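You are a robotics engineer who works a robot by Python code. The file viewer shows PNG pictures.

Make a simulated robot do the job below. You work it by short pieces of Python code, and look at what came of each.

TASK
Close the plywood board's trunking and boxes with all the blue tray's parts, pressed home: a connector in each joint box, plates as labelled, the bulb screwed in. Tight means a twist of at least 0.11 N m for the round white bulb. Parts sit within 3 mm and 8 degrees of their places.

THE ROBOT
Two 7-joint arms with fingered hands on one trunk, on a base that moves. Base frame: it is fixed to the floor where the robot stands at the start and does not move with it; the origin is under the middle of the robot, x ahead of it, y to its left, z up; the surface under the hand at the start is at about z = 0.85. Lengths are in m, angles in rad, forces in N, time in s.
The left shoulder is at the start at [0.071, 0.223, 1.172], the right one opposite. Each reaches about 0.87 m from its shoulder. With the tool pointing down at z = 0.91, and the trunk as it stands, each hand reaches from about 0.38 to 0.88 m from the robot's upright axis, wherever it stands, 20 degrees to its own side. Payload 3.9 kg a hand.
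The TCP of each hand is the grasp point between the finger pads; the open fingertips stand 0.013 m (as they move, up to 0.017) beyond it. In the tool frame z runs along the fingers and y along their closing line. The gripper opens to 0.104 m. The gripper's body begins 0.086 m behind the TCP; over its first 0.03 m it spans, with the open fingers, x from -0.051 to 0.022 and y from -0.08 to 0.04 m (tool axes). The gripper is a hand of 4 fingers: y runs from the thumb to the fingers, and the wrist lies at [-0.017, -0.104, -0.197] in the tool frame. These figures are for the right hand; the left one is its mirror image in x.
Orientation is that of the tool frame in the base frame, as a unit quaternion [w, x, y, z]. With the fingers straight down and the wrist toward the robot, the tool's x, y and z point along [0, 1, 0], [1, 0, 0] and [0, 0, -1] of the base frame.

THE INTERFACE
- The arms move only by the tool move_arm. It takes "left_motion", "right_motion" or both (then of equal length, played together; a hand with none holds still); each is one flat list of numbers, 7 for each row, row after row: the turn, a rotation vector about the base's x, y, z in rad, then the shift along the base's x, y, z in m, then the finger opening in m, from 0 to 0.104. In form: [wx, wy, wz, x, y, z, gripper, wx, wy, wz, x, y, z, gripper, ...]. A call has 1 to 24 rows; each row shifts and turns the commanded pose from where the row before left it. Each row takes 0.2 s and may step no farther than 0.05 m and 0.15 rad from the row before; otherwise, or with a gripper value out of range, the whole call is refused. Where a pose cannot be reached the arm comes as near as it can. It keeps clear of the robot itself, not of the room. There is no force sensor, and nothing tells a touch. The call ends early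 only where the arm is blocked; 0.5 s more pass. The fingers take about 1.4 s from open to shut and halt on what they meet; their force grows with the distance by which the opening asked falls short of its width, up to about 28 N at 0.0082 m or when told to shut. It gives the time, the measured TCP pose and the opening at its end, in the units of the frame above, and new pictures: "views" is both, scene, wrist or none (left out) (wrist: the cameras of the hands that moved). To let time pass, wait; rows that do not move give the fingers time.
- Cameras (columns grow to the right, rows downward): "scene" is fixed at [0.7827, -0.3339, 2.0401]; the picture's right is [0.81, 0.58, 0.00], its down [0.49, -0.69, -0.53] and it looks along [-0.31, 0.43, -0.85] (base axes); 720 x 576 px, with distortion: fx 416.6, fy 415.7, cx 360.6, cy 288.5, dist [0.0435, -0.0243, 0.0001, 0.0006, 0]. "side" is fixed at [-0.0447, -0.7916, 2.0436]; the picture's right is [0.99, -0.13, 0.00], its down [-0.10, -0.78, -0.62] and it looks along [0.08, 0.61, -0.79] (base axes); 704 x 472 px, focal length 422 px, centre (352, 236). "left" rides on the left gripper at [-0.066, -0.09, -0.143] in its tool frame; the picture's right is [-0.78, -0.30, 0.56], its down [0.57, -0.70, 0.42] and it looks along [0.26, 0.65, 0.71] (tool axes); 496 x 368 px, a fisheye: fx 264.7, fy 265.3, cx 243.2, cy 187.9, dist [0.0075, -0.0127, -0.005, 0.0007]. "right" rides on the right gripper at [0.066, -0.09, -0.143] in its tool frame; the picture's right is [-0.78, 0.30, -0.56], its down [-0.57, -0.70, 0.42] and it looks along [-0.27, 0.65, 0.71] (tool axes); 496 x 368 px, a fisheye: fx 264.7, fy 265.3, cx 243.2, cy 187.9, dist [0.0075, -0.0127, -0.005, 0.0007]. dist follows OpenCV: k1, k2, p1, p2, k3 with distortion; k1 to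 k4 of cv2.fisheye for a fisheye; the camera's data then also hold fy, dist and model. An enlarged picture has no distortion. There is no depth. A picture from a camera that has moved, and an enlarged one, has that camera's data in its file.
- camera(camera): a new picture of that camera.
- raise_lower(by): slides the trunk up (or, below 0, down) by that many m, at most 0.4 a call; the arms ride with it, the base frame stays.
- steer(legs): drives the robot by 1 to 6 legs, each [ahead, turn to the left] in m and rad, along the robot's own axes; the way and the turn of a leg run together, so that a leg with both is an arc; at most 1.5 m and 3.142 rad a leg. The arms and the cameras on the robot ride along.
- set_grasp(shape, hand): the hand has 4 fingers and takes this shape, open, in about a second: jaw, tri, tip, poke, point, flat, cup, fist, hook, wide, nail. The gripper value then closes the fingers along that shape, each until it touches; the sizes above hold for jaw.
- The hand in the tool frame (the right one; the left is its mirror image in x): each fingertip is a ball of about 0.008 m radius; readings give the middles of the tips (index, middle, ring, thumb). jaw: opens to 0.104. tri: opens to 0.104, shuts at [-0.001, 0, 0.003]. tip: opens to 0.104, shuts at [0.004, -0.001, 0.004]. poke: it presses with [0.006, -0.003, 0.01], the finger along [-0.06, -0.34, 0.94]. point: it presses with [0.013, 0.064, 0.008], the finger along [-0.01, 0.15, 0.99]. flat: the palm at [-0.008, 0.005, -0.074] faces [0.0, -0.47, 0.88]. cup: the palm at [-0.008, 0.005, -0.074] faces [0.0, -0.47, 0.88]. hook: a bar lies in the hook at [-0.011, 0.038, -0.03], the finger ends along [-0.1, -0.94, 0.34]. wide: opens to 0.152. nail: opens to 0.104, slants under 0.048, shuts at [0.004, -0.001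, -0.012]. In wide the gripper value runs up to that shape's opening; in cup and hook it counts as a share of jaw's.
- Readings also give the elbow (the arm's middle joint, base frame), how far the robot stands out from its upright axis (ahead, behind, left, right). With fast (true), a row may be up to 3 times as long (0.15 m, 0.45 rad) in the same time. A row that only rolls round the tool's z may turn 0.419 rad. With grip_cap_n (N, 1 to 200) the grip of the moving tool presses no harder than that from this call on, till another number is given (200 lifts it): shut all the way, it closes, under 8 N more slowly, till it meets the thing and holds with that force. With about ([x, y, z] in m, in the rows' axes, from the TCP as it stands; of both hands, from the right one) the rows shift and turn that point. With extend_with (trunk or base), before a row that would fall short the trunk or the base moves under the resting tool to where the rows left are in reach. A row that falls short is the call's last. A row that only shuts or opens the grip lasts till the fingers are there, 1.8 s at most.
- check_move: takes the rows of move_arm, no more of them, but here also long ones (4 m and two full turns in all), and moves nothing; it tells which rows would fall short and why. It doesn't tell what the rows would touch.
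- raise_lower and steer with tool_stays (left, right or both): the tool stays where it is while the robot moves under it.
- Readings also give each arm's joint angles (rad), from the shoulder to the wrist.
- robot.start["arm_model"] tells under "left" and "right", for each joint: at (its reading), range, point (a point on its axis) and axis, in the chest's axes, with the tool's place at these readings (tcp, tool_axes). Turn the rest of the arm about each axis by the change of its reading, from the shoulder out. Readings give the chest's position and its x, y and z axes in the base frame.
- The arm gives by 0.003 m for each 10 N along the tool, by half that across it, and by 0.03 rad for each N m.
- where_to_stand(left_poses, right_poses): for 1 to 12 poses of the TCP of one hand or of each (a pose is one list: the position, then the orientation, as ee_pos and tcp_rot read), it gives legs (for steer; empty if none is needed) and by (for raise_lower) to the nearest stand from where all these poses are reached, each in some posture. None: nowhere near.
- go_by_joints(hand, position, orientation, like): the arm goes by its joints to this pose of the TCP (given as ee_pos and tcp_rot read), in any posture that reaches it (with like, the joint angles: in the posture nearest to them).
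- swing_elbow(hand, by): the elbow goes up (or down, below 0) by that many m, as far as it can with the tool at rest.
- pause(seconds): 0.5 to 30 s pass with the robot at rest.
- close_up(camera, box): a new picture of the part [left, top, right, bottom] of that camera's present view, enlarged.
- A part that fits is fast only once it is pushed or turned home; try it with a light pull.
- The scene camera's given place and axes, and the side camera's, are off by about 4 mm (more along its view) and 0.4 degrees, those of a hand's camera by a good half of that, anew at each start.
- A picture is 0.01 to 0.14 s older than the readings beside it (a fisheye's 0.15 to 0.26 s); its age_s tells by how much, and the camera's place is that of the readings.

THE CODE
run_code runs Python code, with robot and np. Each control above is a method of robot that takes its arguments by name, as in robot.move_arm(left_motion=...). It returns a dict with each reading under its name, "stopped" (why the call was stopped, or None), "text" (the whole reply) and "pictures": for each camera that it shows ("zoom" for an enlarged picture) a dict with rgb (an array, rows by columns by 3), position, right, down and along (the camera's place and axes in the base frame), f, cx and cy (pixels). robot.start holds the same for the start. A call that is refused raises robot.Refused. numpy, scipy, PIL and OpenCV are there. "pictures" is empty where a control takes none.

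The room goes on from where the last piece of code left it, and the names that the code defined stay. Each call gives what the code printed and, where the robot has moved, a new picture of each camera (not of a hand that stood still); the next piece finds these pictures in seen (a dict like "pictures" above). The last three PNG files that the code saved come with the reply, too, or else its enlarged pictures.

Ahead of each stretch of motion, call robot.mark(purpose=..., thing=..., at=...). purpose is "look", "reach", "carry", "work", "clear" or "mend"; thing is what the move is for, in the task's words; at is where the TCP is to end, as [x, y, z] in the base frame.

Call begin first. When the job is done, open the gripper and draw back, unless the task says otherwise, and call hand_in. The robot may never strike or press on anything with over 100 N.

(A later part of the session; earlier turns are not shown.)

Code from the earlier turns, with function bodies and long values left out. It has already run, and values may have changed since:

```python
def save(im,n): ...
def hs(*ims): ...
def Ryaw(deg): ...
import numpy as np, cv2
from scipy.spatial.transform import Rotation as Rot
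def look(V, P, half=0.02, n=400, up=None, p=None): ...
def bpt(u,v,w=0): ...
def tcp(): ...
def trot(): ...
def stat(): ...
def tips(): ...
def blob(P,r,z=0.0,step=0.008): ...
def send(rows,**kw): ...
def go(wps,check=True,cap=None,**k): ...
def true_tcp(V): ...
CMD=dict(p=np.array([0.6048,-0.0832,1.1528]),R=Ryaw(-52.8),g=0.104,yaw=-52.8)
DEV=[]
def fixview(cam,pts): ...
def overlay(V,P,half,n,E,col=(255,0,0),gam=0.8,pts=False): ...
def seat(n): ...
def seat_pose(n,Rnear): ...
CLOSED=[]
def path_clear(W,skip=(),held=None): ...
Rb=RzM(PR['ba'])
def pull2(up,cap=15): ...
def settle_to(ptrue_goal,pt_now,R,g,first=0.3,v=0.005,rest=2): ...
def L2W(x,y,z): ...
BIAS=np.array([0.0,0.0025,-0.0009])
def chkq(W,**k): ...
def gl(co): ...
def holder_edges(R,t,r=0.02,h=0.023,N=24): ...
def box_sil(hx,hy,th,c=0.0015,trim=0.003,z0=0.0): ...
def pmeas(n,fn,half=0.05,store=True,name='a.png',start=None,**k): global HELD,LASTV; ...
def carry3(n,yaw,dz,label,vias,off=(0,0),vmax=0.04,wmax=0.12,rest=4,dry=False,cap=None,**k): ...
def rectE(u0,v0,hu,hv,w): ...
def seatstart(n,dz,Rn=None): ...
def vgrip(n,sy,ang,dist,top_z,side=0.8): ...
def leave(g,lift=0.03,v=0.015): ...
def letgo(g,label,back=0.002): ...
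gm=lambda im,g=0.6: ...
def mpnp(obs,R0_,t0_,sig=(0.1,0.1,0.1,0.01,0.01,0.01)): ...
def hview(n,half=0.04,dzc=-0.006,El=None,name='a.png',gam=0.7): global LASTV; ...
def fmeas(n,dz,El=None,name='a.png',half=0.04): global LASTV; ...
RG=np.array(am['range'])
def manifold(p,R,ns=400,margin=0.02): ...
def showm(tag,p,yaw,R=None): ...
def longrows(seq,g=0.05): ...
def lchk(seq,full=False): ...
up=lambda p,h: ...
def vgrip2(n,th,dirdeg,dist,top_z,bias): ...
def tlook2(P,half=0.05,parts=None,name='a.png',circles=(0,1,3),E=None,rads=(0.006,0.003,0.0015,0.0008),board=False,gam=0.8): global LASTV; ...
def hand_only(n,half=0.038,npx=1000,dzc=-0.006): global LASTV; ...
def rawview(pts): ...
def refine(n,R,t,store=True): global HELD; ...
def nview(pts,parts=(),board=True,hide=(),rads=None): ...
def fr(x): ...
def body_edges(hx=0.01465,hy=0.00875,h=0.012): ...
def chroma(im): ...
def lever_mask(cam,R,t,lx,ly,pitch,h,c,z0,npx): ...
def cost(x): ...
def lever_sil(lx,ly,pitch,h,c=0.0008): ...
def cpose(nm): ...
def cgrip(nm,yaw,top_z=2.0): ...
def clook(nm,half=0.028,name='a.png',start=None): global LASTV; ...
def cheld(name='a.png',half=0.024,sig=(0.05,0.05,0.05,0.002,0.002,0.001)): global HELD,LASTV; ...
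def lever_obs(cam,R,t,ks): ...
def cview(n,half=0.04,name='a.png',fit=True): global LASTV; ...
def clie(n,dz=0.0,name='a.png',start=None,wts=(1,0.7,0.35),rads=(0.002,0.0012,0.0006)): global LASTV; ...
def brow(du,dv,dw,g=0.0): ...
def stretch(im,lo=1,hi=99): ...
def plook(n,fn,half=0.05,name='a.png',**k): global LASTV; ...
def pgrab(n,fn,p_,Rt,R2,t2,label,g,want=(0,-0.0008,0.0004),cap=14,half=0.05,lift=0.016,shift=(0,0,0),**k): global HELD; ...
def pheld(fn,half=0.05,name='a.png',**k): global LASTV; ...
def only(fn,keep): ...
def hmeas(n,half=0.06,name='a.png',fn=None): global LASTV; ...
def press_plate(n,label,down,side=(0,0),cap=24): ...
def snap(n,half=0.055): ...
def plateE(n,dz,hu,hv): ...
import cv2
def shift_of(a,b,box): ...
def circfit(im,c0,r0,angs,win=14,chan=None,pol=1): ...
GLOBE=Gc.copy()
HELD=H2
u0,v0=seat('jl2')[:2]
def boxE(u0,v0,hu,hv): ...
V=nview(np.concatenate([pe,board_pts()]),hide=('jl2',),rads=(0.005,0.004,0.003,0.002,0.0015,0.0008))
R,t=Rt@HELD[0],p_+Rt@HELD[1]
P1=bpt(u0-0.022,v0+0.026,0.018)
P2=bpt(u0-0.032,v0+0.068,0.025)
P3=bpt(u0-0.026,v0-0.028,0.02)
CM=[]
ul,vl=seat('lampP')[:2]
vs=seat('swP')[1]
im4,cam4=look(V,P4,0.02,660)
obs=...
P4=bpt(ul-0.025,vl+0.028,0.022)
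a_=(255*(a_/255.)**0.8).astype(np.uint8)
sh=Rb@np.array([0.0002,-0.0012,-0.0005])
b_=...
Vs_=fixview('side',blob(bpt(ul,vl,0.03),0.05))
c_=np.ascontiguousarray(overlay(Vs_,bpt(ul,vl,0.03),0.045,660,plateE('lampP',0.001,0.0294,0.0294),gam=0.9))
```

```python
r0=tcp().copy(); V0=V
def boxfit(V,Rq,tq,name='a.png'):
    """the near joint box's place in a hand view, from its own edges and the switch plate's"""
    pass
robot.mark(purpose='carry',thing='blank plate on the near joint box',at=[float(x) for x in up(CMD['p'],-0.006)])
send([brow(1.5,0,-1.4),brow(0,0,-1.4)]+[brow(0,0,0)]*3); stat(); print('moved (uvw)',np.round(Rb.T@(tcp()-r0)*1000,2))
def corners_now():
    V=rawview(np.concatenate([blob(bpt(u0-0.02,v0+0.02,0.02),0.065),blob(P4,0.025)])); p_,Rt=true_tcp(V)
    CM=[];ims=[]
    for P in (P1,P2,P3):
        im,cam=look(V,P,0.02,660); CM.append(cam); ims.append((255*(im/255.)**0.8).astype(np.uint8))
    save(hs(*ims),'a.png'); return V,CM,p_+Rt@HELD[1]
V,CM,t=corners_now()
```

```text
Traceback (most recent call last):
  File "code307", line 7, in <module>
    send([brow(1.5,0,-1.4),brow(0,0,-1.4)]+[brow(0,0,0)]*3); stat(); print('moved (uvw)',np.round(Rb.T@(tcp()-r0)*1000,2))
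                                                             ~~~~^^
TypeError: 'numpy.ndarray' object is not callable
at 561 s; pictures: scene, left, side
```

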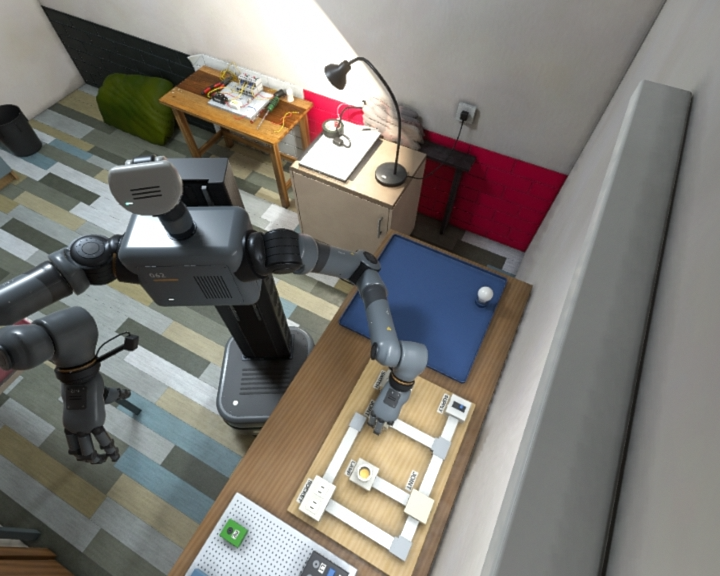

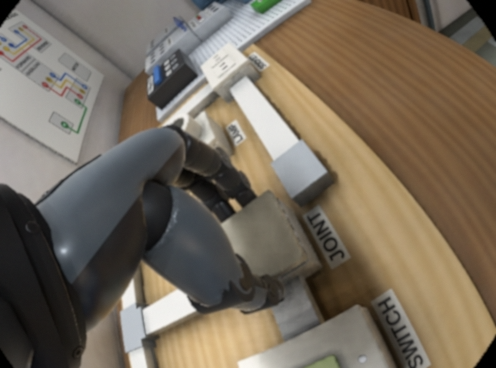

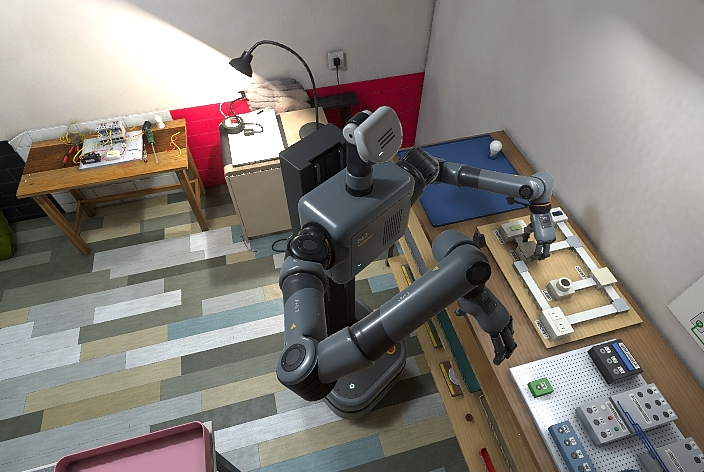

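```python
import types,dis
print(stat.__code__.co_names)
# which helper names used by my functions are no longer callable?
called=set()
def walk(co):
    ins=list(dis.get_instructions(co))
    for i in ins:
        if i.opname=='LOAD_GLOBAL' and ('NULL' in i.argrepr): called.add(i.argval)
    for c in co.co_consts:
        if isinstance(c,types.CodeType): walk(c)
for k,f in list(globals().items()):
    if isinstance(f,types.FunctionType) and f.__globals__ is globals(): walk(f.__code__)
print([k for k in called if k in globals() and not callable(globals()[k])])
dis.dis(stat)
```

```text
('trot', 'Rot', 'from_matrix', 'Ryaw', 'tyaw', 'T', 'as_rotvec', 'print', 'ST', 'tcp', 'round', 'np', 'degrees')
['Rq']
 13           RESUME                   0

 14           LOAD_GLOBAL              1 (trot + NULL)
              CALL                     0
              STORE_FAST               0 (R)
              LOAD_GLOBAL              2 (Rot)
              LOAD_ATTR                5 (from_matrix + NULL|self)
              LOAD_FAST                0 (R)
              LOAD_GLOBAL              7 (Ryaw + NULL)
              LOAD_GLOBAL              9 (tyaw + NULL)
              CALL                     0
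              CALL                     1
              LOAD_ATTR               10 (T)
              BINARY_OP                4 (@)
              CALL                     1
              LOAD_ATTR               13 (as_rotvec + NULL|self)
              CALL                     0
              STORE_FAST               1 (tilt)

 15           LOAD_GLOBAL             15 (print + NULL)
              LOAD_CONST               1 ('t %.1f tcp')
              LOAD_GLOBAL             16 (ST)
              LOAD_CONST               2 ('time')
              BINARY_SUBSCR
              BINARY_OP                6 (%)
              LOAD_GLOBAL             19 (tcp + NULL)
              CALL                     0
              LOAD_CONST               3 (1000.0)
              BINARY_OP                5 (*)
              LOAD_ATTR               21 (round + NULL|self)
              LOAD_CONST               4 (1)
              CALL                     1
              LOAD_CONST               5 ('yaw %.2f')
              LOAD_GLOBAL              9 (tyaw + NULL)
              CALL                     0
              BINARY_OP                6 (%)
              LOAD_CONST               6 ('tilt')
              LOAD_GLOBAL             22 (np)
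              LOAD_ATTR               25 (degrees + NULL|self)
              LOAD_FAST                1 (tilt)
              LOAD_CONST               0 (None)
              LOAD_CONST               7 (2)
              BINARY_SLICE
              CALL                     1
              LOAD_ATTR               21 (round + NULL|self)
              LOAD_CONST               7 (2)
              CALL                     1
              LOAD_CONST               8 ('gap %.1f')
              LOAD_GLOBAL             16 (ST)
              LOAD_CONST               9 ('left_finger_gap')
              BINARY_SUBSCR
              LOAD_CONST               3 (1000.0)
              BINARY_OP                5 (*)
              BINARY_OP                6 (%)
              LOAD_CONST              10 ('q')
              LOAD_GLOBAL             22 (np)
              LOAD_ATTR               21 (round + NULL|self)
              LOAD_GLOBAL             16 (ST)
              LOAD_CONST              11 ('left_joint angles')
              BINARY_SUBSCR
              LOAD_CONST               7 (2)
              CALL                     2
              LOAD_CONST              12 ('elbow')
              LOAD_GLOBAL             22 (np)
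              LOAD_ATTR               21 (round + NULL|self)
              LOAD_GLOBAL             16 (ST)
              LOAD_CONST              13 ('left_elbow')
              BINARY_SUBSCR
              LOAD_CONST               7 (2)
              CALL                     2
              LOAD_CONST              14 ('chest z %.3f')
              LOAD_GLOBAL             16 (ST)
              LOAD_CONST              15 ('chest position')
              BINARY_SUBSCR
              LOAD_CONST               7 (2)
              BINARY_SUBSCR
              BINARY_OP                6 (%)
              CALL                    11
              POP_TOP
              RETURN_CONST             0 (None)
at 561 s; pictures: none, as the robot has not moved
```

```python
def Rq(q): return Rot.from_quat([q[1],q[2],q[3],q[0]]).as_matrix()
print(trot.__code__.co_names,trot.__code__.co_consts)
stat(); print('moved (uvw)',np.round(Rb.T@(tcp()-r0)*1000,2))
def corners_now():
    V=rawview(np.concatenate([blob(bpt(u0-0.02,v0+0.02,0.02),0.065),blob(P4,0.025)])); p_,Rt=true_tcp(V)
    CM=[];ims=[]
    for P in (P1,P2,P3):
        im,cam=look(V,P,0.02,660); CM.append(cam); ims.append((255*(im/255.)**0.8).astype(np.uint8))
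    save(hs(*ims),'a.png'); return V,CM,p_+Rt@HELD[1]
V,CM,t=corners_now()
```

```text
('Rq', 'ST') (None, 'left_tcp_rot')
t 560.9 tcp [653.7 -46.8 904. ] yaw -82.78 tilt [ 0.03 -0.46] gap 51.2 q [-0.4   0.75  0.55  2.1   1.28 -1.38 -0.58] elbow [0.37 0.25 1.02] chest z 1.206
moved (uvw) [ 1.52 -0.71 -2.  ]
at 561 s; pictures: a.png
```

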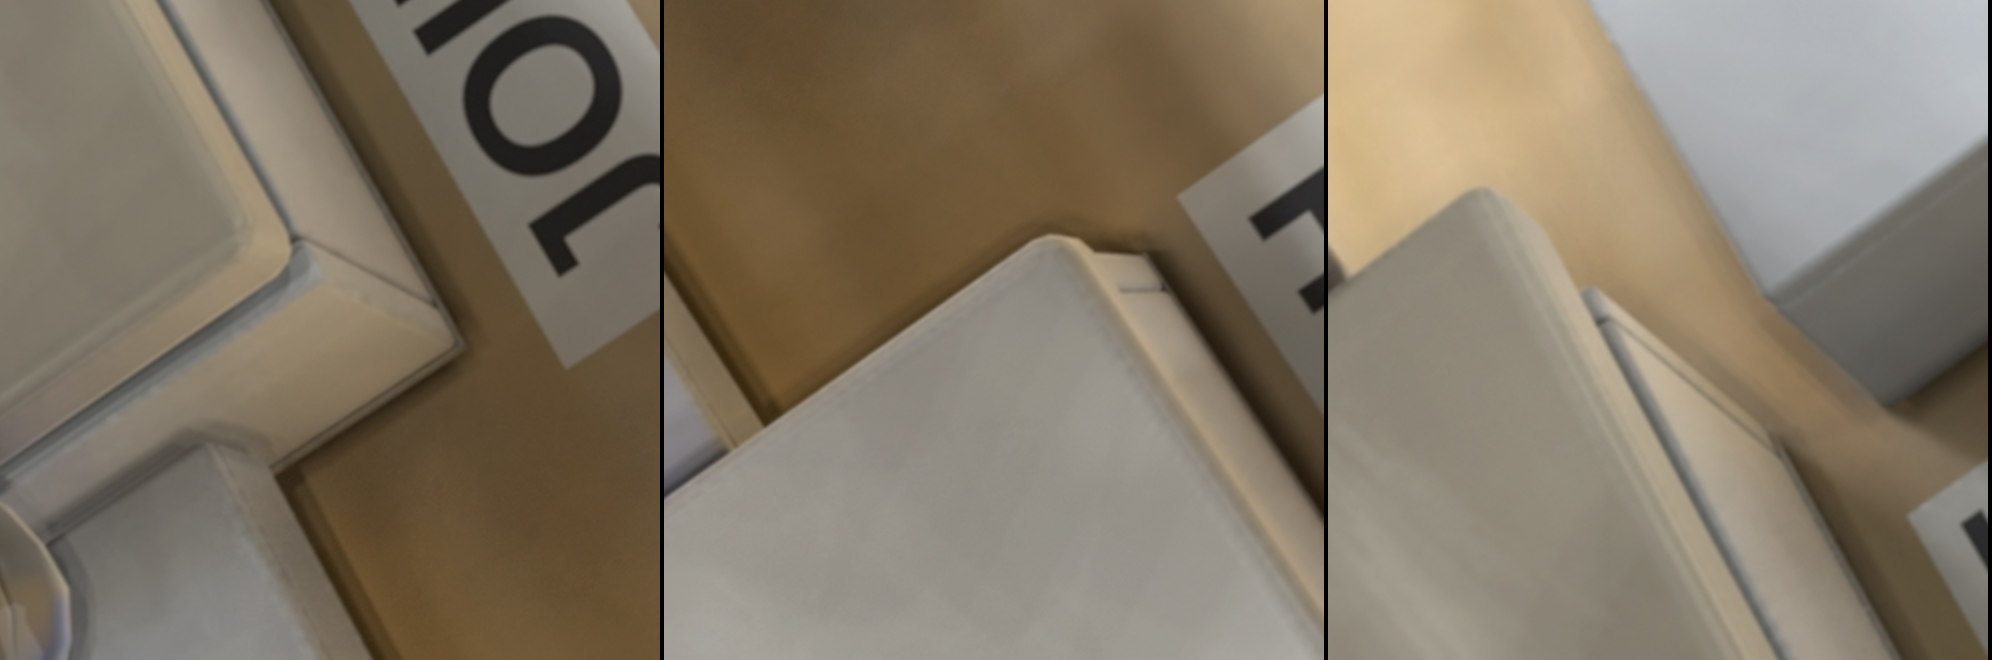

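```python
obs=[(CM[0],1,[((-27.9,27.9,25.8),(322,277)),((-27.9,27.9,0),(464,346))]),(CM[2],1,[((-27.9,-27.9,0),(450,437)),((-27.9,-27.9,25.8),(270,288))]),(CM[1],1,[((-41.9,vs*1000-27.9,0),(483,252))])]
out=mpnp(obs,Rb,bpt(u0,v0,0),sig=(0.003,0.003,0.003,0.004,0.004,0.002)); Rx_,tx_=out[0],out[1]
print('plate in box frame',np.round(Rx_.T@(t-tx_)*1000-np.array([0,0,31.84]),2))
```

```text
res mm*w [0.31, 0.01, 0.19, 0.04, -0.02, 0.03, -0.09, -0.11, -0.25, 0.02] 
 moved [0.05 0.05 0.03] [ 3.37 -2.15 -1.92] sd [0.16 0.17 0.12] [0.19 0.26 0.47]
plate in box frame [-0.12  0.85  9.02]
at 561 s; pictures: none, as the robot has not moved
```

```python
r0=tcp().copy()
send([brow(0.1,-0.2,-1.4),brow(0,0,-1.4),brow(0,0,-1.3)]+[brow(0,0,0)]*3); stat(); print('moved (uvw)',np.round(Rb.T@(tcp()-r0)*1000,2),'dev',np.round(DEV[-1]*1000,1))
V,CM,t=corners_now()
```

```text
t 562.2 tcp [653.4 -46.7 898.5] yaw -82.78 tilt [ 0.03 -0.46] gap 51.4 q [-0.4   0.75  0.54  2.1   1.28 -1.37 -0.59] elbow [0.37 0.25 1.01] chest z 1.206
moved (uvw) [-0.28  0.14 -5.5 ] dev [-3.   1.9  0.1]
at 562 s; pictures: scene, left, side, a.png
```

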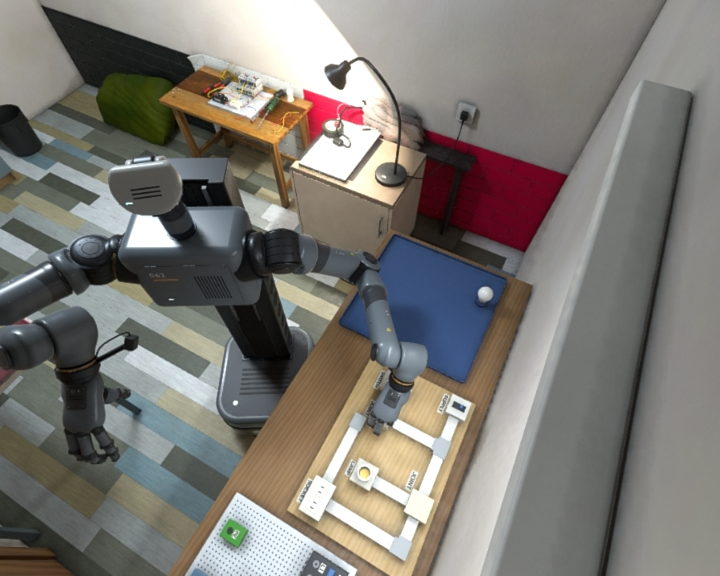

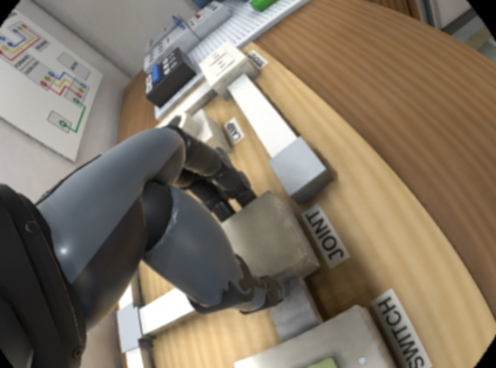

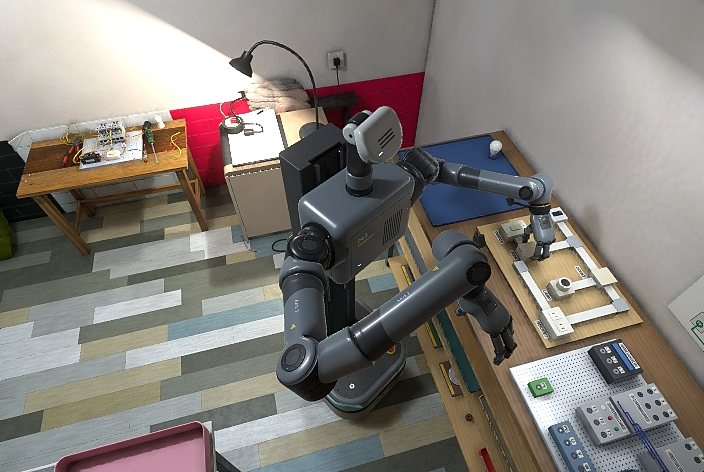

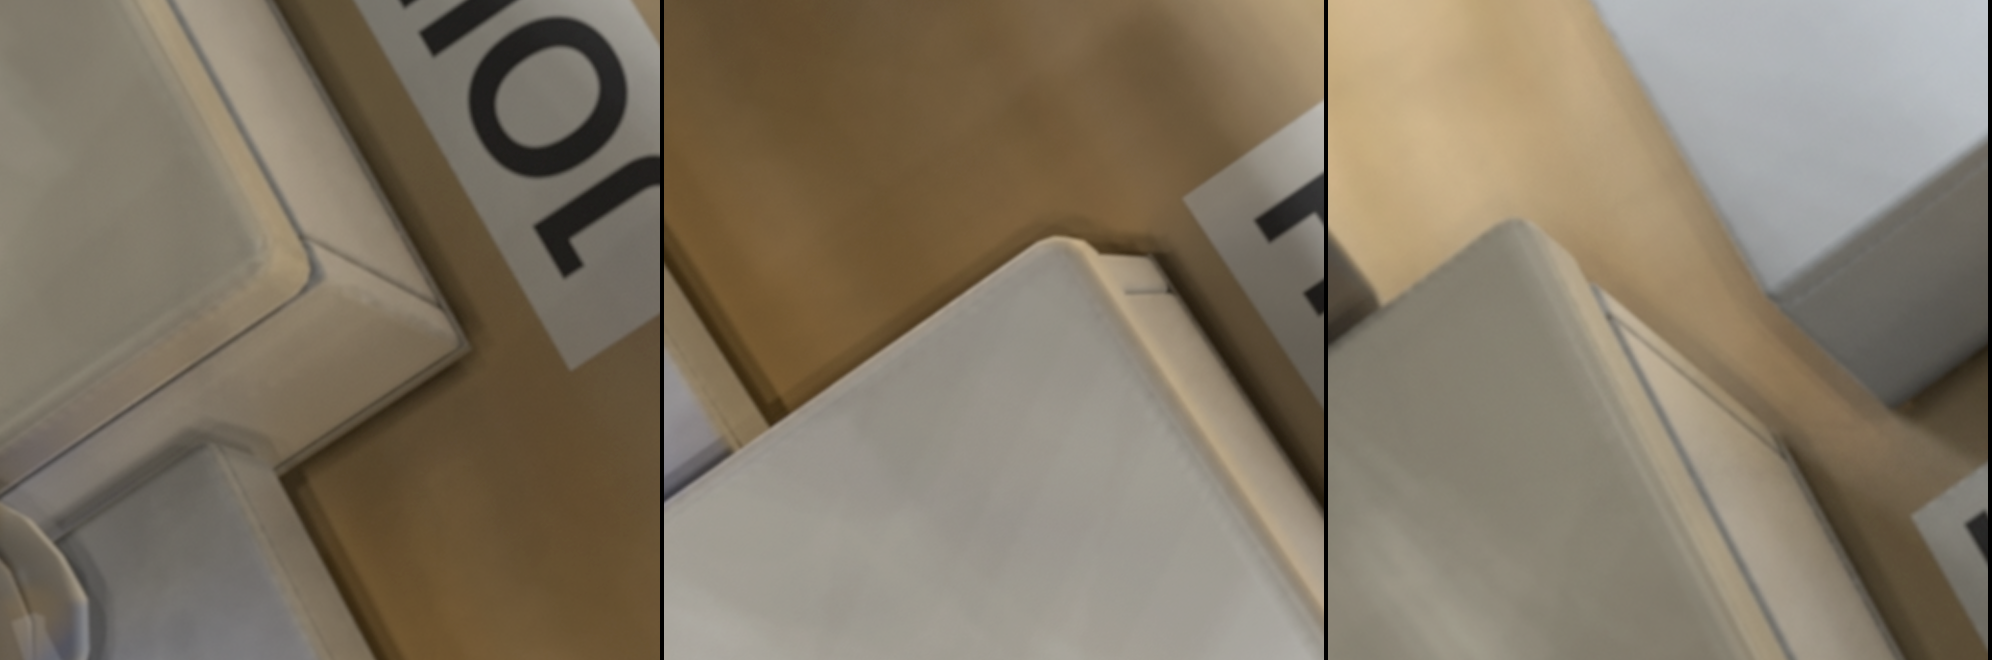

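```python
gv=press_plate('jl2','blank plate on the near joint box',14.0)
im1=snap('jl2',0.045)
if gv>0.008:
    robot.mark(purpose='work',thing='blank plate on the near joint box, light pull to check it',at=[float(x) for x in up(CMD['p'],gv+0.002)])
    pull2(gv+0.0032,cap=15); tips()
    im2=snap('jl2',0.045); save(hs(im1[0],im2[0],im1[1],im2[1]),'b.png')
    V,CM,t=corners_now()
    print(shift_of(im1[1],im2[1],(20,60,300,420)))
```

```text
t 563.9 tcp [652.7 -48.1 896.5] yaw -82.66 tilt [-0.16 -1.04] gap 47.7 q [-0.41  0.74  0.53  2.09  1.26 -1.36 -0.6 ] elbow [0.37 0.25 1.02] chest z 1.206
tips [[-10.9, 31.7, 4.4], [11.2, 30.2, 3.9], [30.0, -4.2, -64.5], [0.7, -36.7, 3.2]]
give 12.1
t 565.4 tcp [653.8 -46.8 898. ] yaw -82.89 tilt [-0.1  -0.24] gap 49.5 q [-0.41  0.75  0.54  2.1   1.28 -1.37 -0.59] elbow [0.37 0.25 1.02] chest z 1.205
   give -1.7
tips [[-10.6, 32.2, 3.6], [11.2, 30.2, 3.9], [30.0, -4.2, -64.5], [-0.2, -36.8, 3.6]]
(array([ 0.17, -0.21], dtype=float32), 0.988)
at 565 s; pictures: scene, side, b.png, a.png
```

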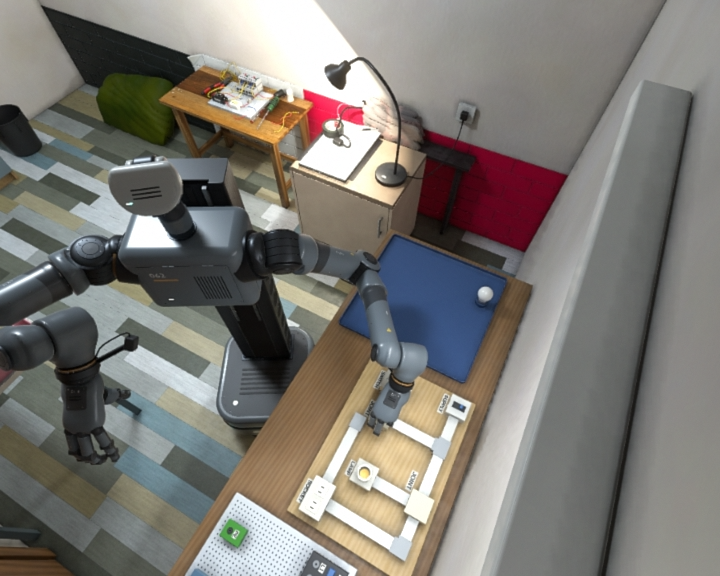

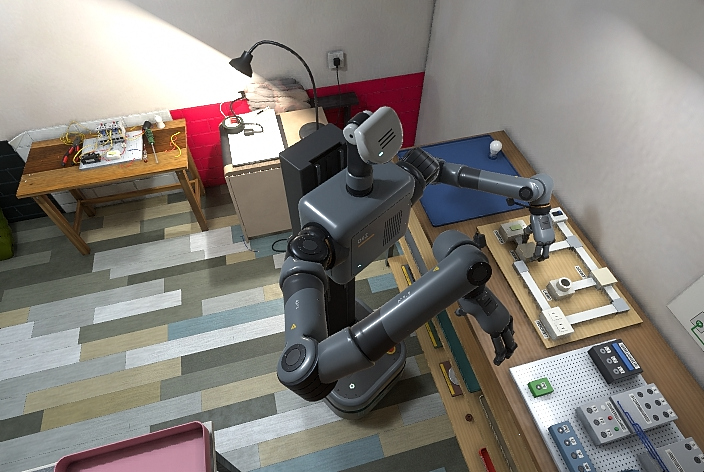

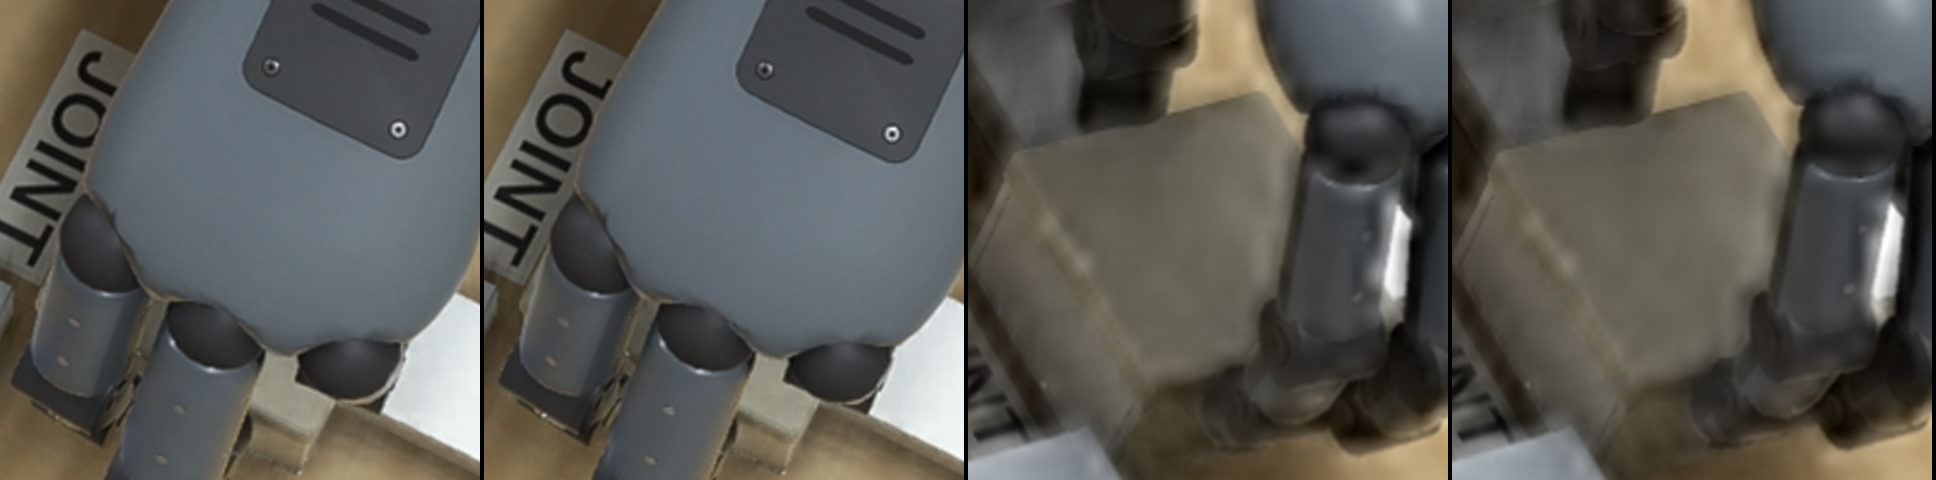

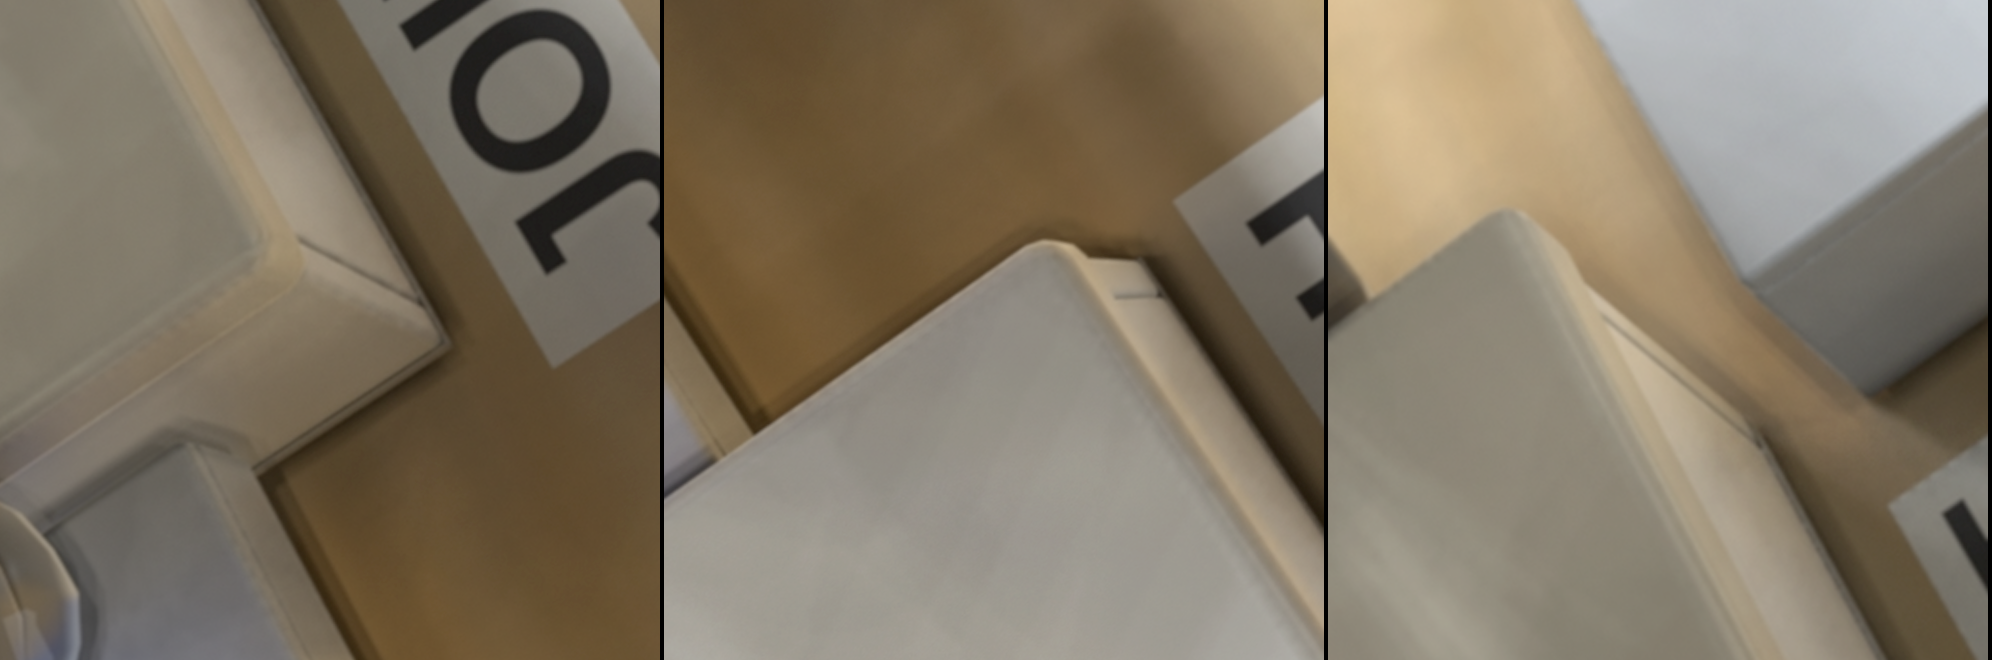

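```python
CLOSED.append('J1')
print(np.round(RG,2).tolist())
HP=np.array([0.6995,-0.1953,0.962]); GB=GLOBE+np.array([0,0,0.003])
for yp,y0,y1 in ((60,60,-120),(90,90,-120),(90,90,-150),(110,120,-150),(90,90,-180)):
    seq=[(up(CMD['p'],0.06),-82),(np.array([0.66,0.2,0.98]),(yp-82)/2),(up(GB,0.06),yp),(GB,yp),(up(GB,0.09),yp),(np.array([0.70,0.13,1.0]),(yp+y0)/2),(up(HP,0.04),y0),(HP,y0)]
    ys=np.linspace(y0,y1,5)[1:]
    seq+=[(HP,y) for y in ys]
    if abs(yp+82)+2*abs(y1-y0)+abs(yp-y0)<715: seq+=[(HP,y) for y in np.linspace(y1,y0,5)[1:]]
    print(yp,y0,y1,len(seq),lchk(seq))
```

```text
[[-1.15, 2.97], [-0.4, 2.57], [-2.57, 2.57], [0.03, 2.51], [-2.86, 2.86], [-2.01, 2.01], [-3.0, 3.0]]
60 60 -120 16 every row is in reach
90 90 -120 16 every row is in reach
90 90 -150 16 every row is in reach
110 120 -150 12 left hand would fall short: row 9, 10, 11, 12 (row 9: the arm would meet the robot's body; short by 0.0 m and 0.559 rad; another posture of the arm reaches the last pose; with extend_with the robot looks for a place from
90 90 -180 16 every row is in reach
at 565 s; pictures: scene, side
```

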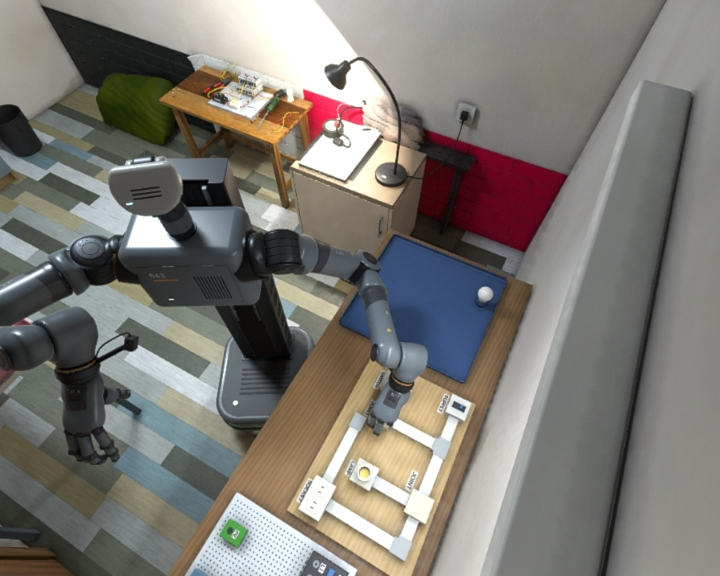

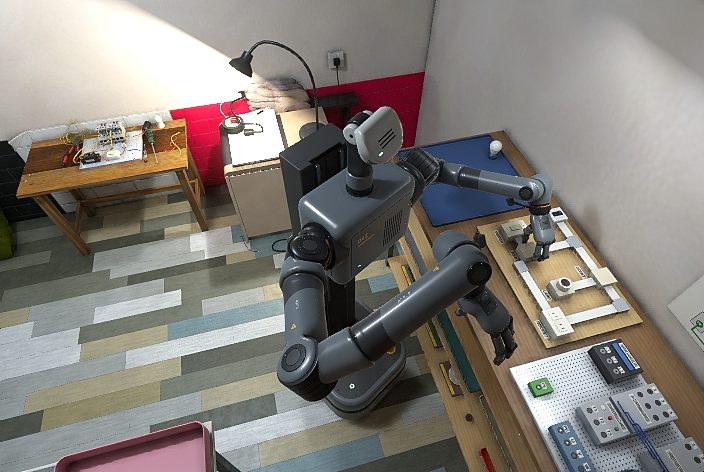

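```python
yb=75.0; Rg=Ryaw(yb)
pg=GLOBE-Rg@np.array([0.0005,-0.001,0.003])
letgo(0.066,'blank plate on the near joint box',back=0.002)
robot.mark(purpose='reach',thing='bulb',at=[float(x) for x in pg])
ph=up(pg,0.028)-BIAS+np.array([0.002,0,0])
W=[(up(CMD['p'],0.04),CMD['R'],0.066,0.016,CMD['yaw']),(np.array([0.675,0.13,0.975]),-25,0.068),(np.array([0.695,0.33,0.99]),40,0.068),(up(ph,0.035),Rg,0.068,0.04,yb),(up(ph,0.012),Rg,0.068,0.018,yb),(ph,Rg,0.068,0.008,yb)]
path_clear(W)
ok,msg=chkq(W,wmax=0.145); print(ok,msg)
def gfit(V,Pg,angs=None,name='a.png',half=0.032,win=25,RG_=0.02297):
    """the globe in one view: its centre by direction and size"""
    im,cam=look(V,Pg,half,760,up=(0,0,1)); r0=RG_/half*380
    if angs is None: angs=np.radians(np.arange(0,360,3))
    c,r,pts,e=circfit(im,(380,380),r0,angs,win=win,pol=0)
    d=cam['along']+(c[0]-cam['cx'])/cam['f']*cam['right']+(c[1]-cam['cy'])/cam['f']*cam['down']; d/=np.linalg.norm(d)
    D=RG_/np.sin(np.arctan(r/cam['f']))
    o=np.ascontiguousarray(im.copy())
    for q in pts: cv2.circle(o,(int(round(q[0])),int(round(q[1]))),1,(0,255,0),-1)
    cv2.circle(o,(int(round(c[0]*16)),int(round(c[1]*16))),int(round(r*16)),(255,0,0),1,cv2.LINE_AA,4)
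    if name: save(o,name)
    return cam['position'],d,D,len(pts),e
if ok:
    go(W,check=False,rest=4,wmax=0.145); tips()
    V=rawview(blob(GLOBE,0.04)); p_,Rt=true_tcp(V)
    C,d,D,n_,e=gfit(V,GLOBE,win=45); Gh=C+d*D; Gz=C+d*(GLOBE[2]-C[2])/d[2]
    print(n_,e,'in tool by size',np.round(Rt.T@(Gh-p_)*1000,2),'by height',np.round(Rt.T@(Gz-p_)*1000,2))
```

```text
rows 28 2:J1 15 29 35 40 45 50 55 61 69 80 96 102 107 117 116 115 105 80 55 36 31 29 24 14 11:bulb 11:bulb 11:bulb
True 
t 573.7 tcp [707.7 463.  943.8] yaw 75.41 tilt [-0.11  0.01] gap 68.2 q [-0.49  0.71  1.1   1.5   0.18 -1.62  1.14] elbow [0.35 0.28 1.03] chest z 1.205
   read-cmd [-2.4  2.1  1.1] dyaw 0.41
tips [[-11.6, 40.9, 4.2], [10.1, 40.8, 3.3], [30.4, -6.9, -54.3], [-0.2, -43.5, 3.3]]
91 0.5982783470645927 in tool by size [ 0.47  0.61 32.38] by height [ 0.29  0.37 31.9 ]
at 574 s; pictures: scene, left, side, a.png
```

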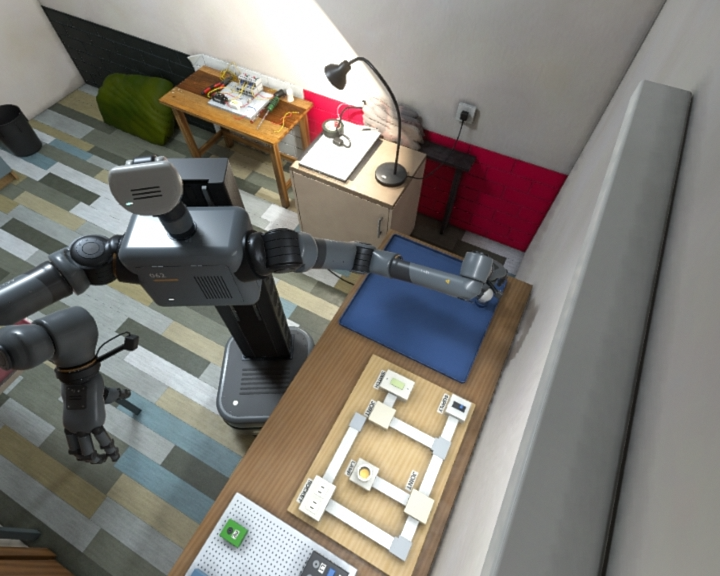

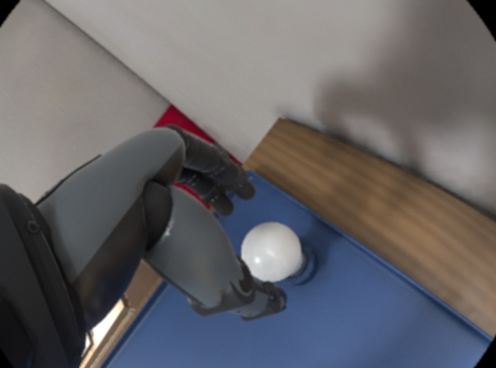

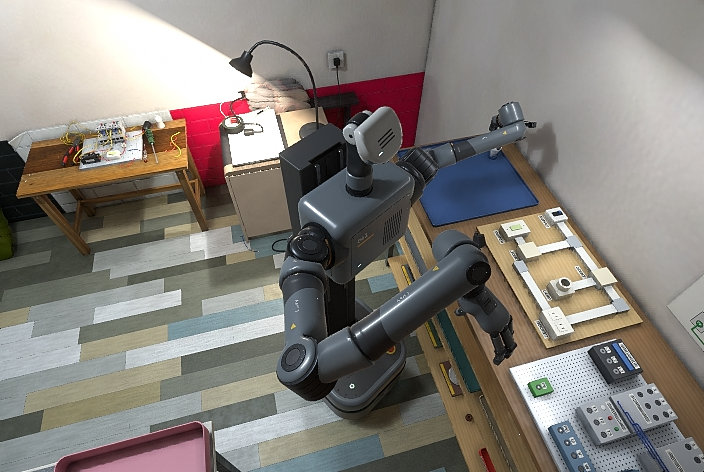

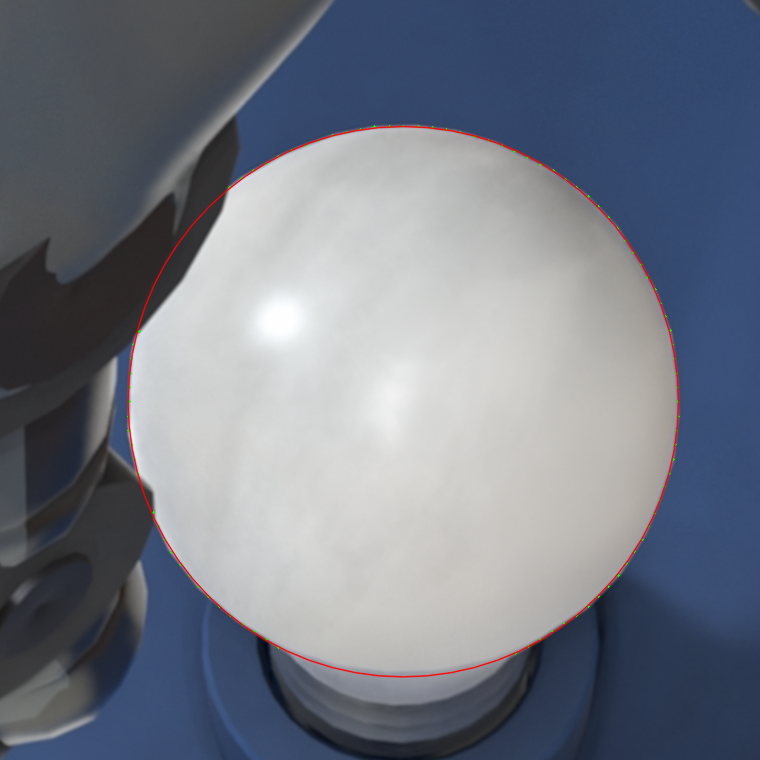

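```python
ims=[]
for n,hu,hv in (('jl2',0.0294,0.0294),('swP',0.0434,0.0294)):
    ts=seat_pose(n,np.eye(3))[1]; W_=fixview('side',blob(ts,0.057))
    ims.append(np.ascontiguousarray(overlay(W_,ts,0.055,800,plateE(n,0.001,hu,hv),gam=0.9)))
save(hs(*ims),'b.png')
Hc=bpt(ul,vl,0.0328+0.023); print(Hc)
VH=[fixview('scene',blob(Hc,0.045)),fixview('side',blob(Hc,0.045))]
def ringE(c,r,N=36):
    a=np.linspace(0,2*np.pi,N+1); P=c+np.stack([r*np.cos(a),r*np.sin(a),0*a],1); return [(P[i],P[i+1]) for i in range(N)]
CH_=[];ims=[]
for W_ in VH:
    im,cam=look(W_,Hc,0.03,900,up=(0,0,1)); CH_.append(cam); ims.append(im)
IMH=ims
save(hs(*ims),'a.png')
```

```text
[ 0.6995 -0.1953  0.9195]
at 574 s; pictures: b.png, a.png
```

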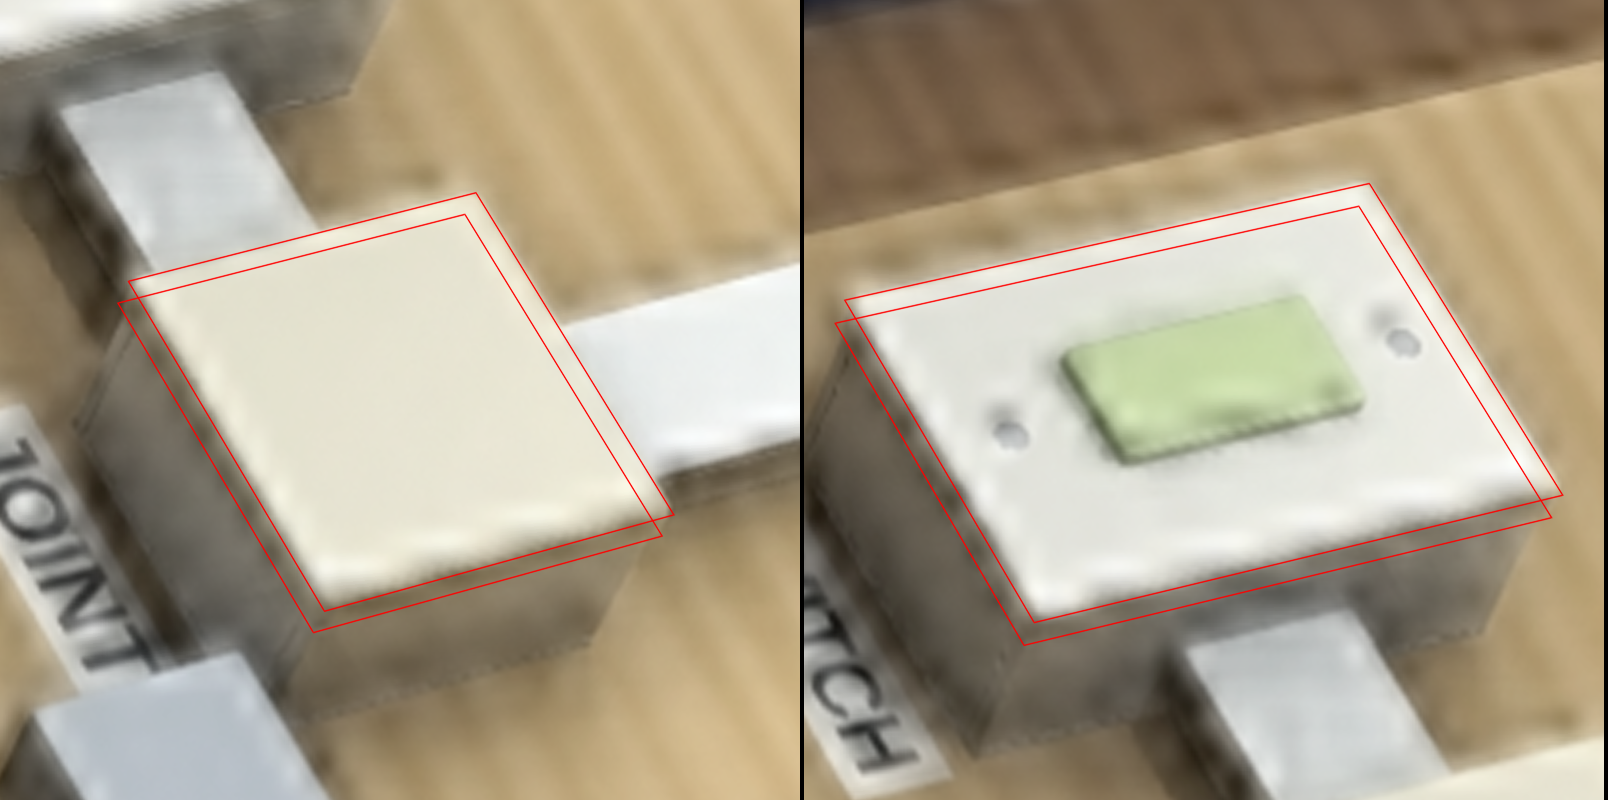

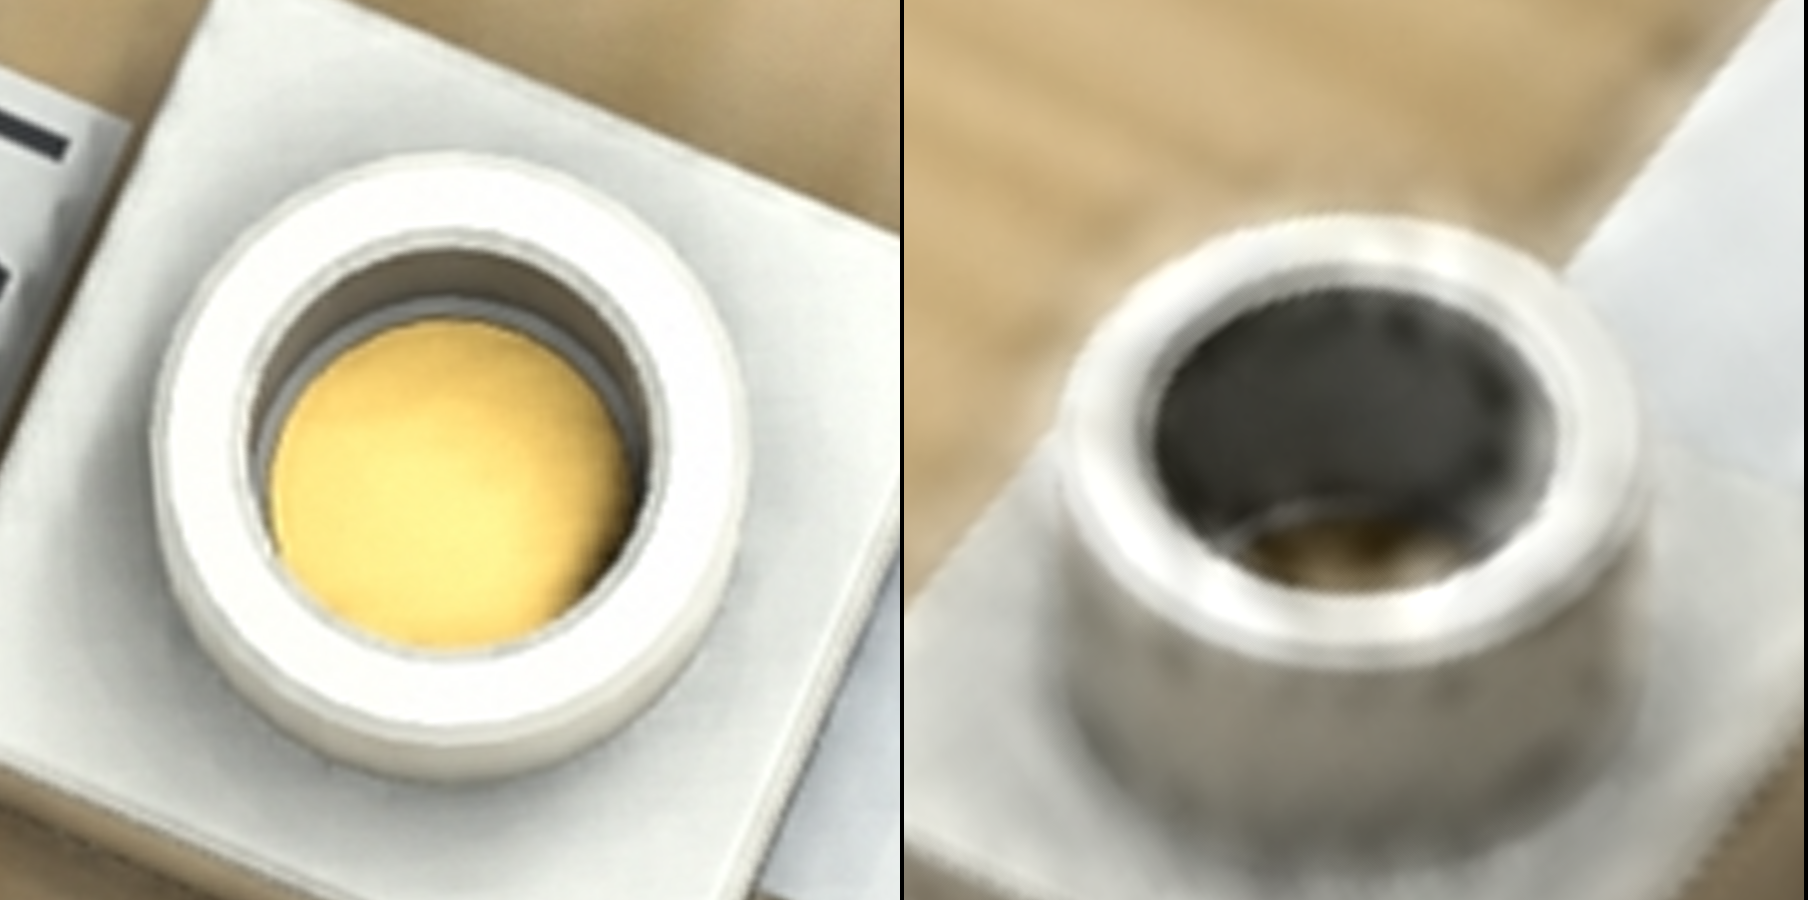

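```python
HOLD=np.array([0.6995,-0.1953,0.921])
want=np.array([0.0005,-0.0006,0.0032]); G_=(Gh+Gz)/2
d=G_-Rt@want-p_
robot.mark(purpose='reach',thing='bulb',at=[float(x) for x in CMD['p']+d])
settle_to(p_+d,p_,CMD['R'],0.062,first=0.4,v=0.007,rest=1)
send([[0,0,0,0,0,0,0.0]]*5,grip_cap_n=6); stat(); tips()
def bheld(name='a.png',start=None):
    global BH
    V=rawview(blob(CMD['p']+CMD['R']@np.array([0,0,0.025]),0.055)); p_,Rt=true_tcp(V)
    C,d,D,n_,e=gfit(V,p_+Rt@(want if start is None else start),win=22,name=name); h=Rt.T@(C+d*D-p_)
    print('  globe in tool',np.round(h*1000,2),n_,round(e,2)); return V,p_,Rt,h
V,p_,Rt,h=bheld()
```

```text
t 575.1 tcp [707.5 463.7 912.8] yaw 75.30 tilt [-0.11  0.01] gap 62.3 q [-0.49  0.68  1.06  1.46  0.17 -1.56  1.18] elbow [0.34 0.27 1.02] chest z 1.206
   read-cmd [-3.   1.8 -1. ] dyaw 0.30
t 577.1 tcp [707.4 463.6 913.1] yaw 75.41 tilt [-0.11  0.01] gap 37.7 q [-0.5   0.68  1.06  1.47  0.17 -1.56  1.18] elbow [0.34 0.27 1.02] chest z 1.206
tips [[-9.2, 25.0, 4.3], [10.9, 25.2, 4.5], [29.8, -7.1, -60.3], [0.4, -31.2, 2.6]]
  globe in tool [1.5  0.32 5.29] 57 0.95
at 577 s; pictures: scene, left, side, a.png
```

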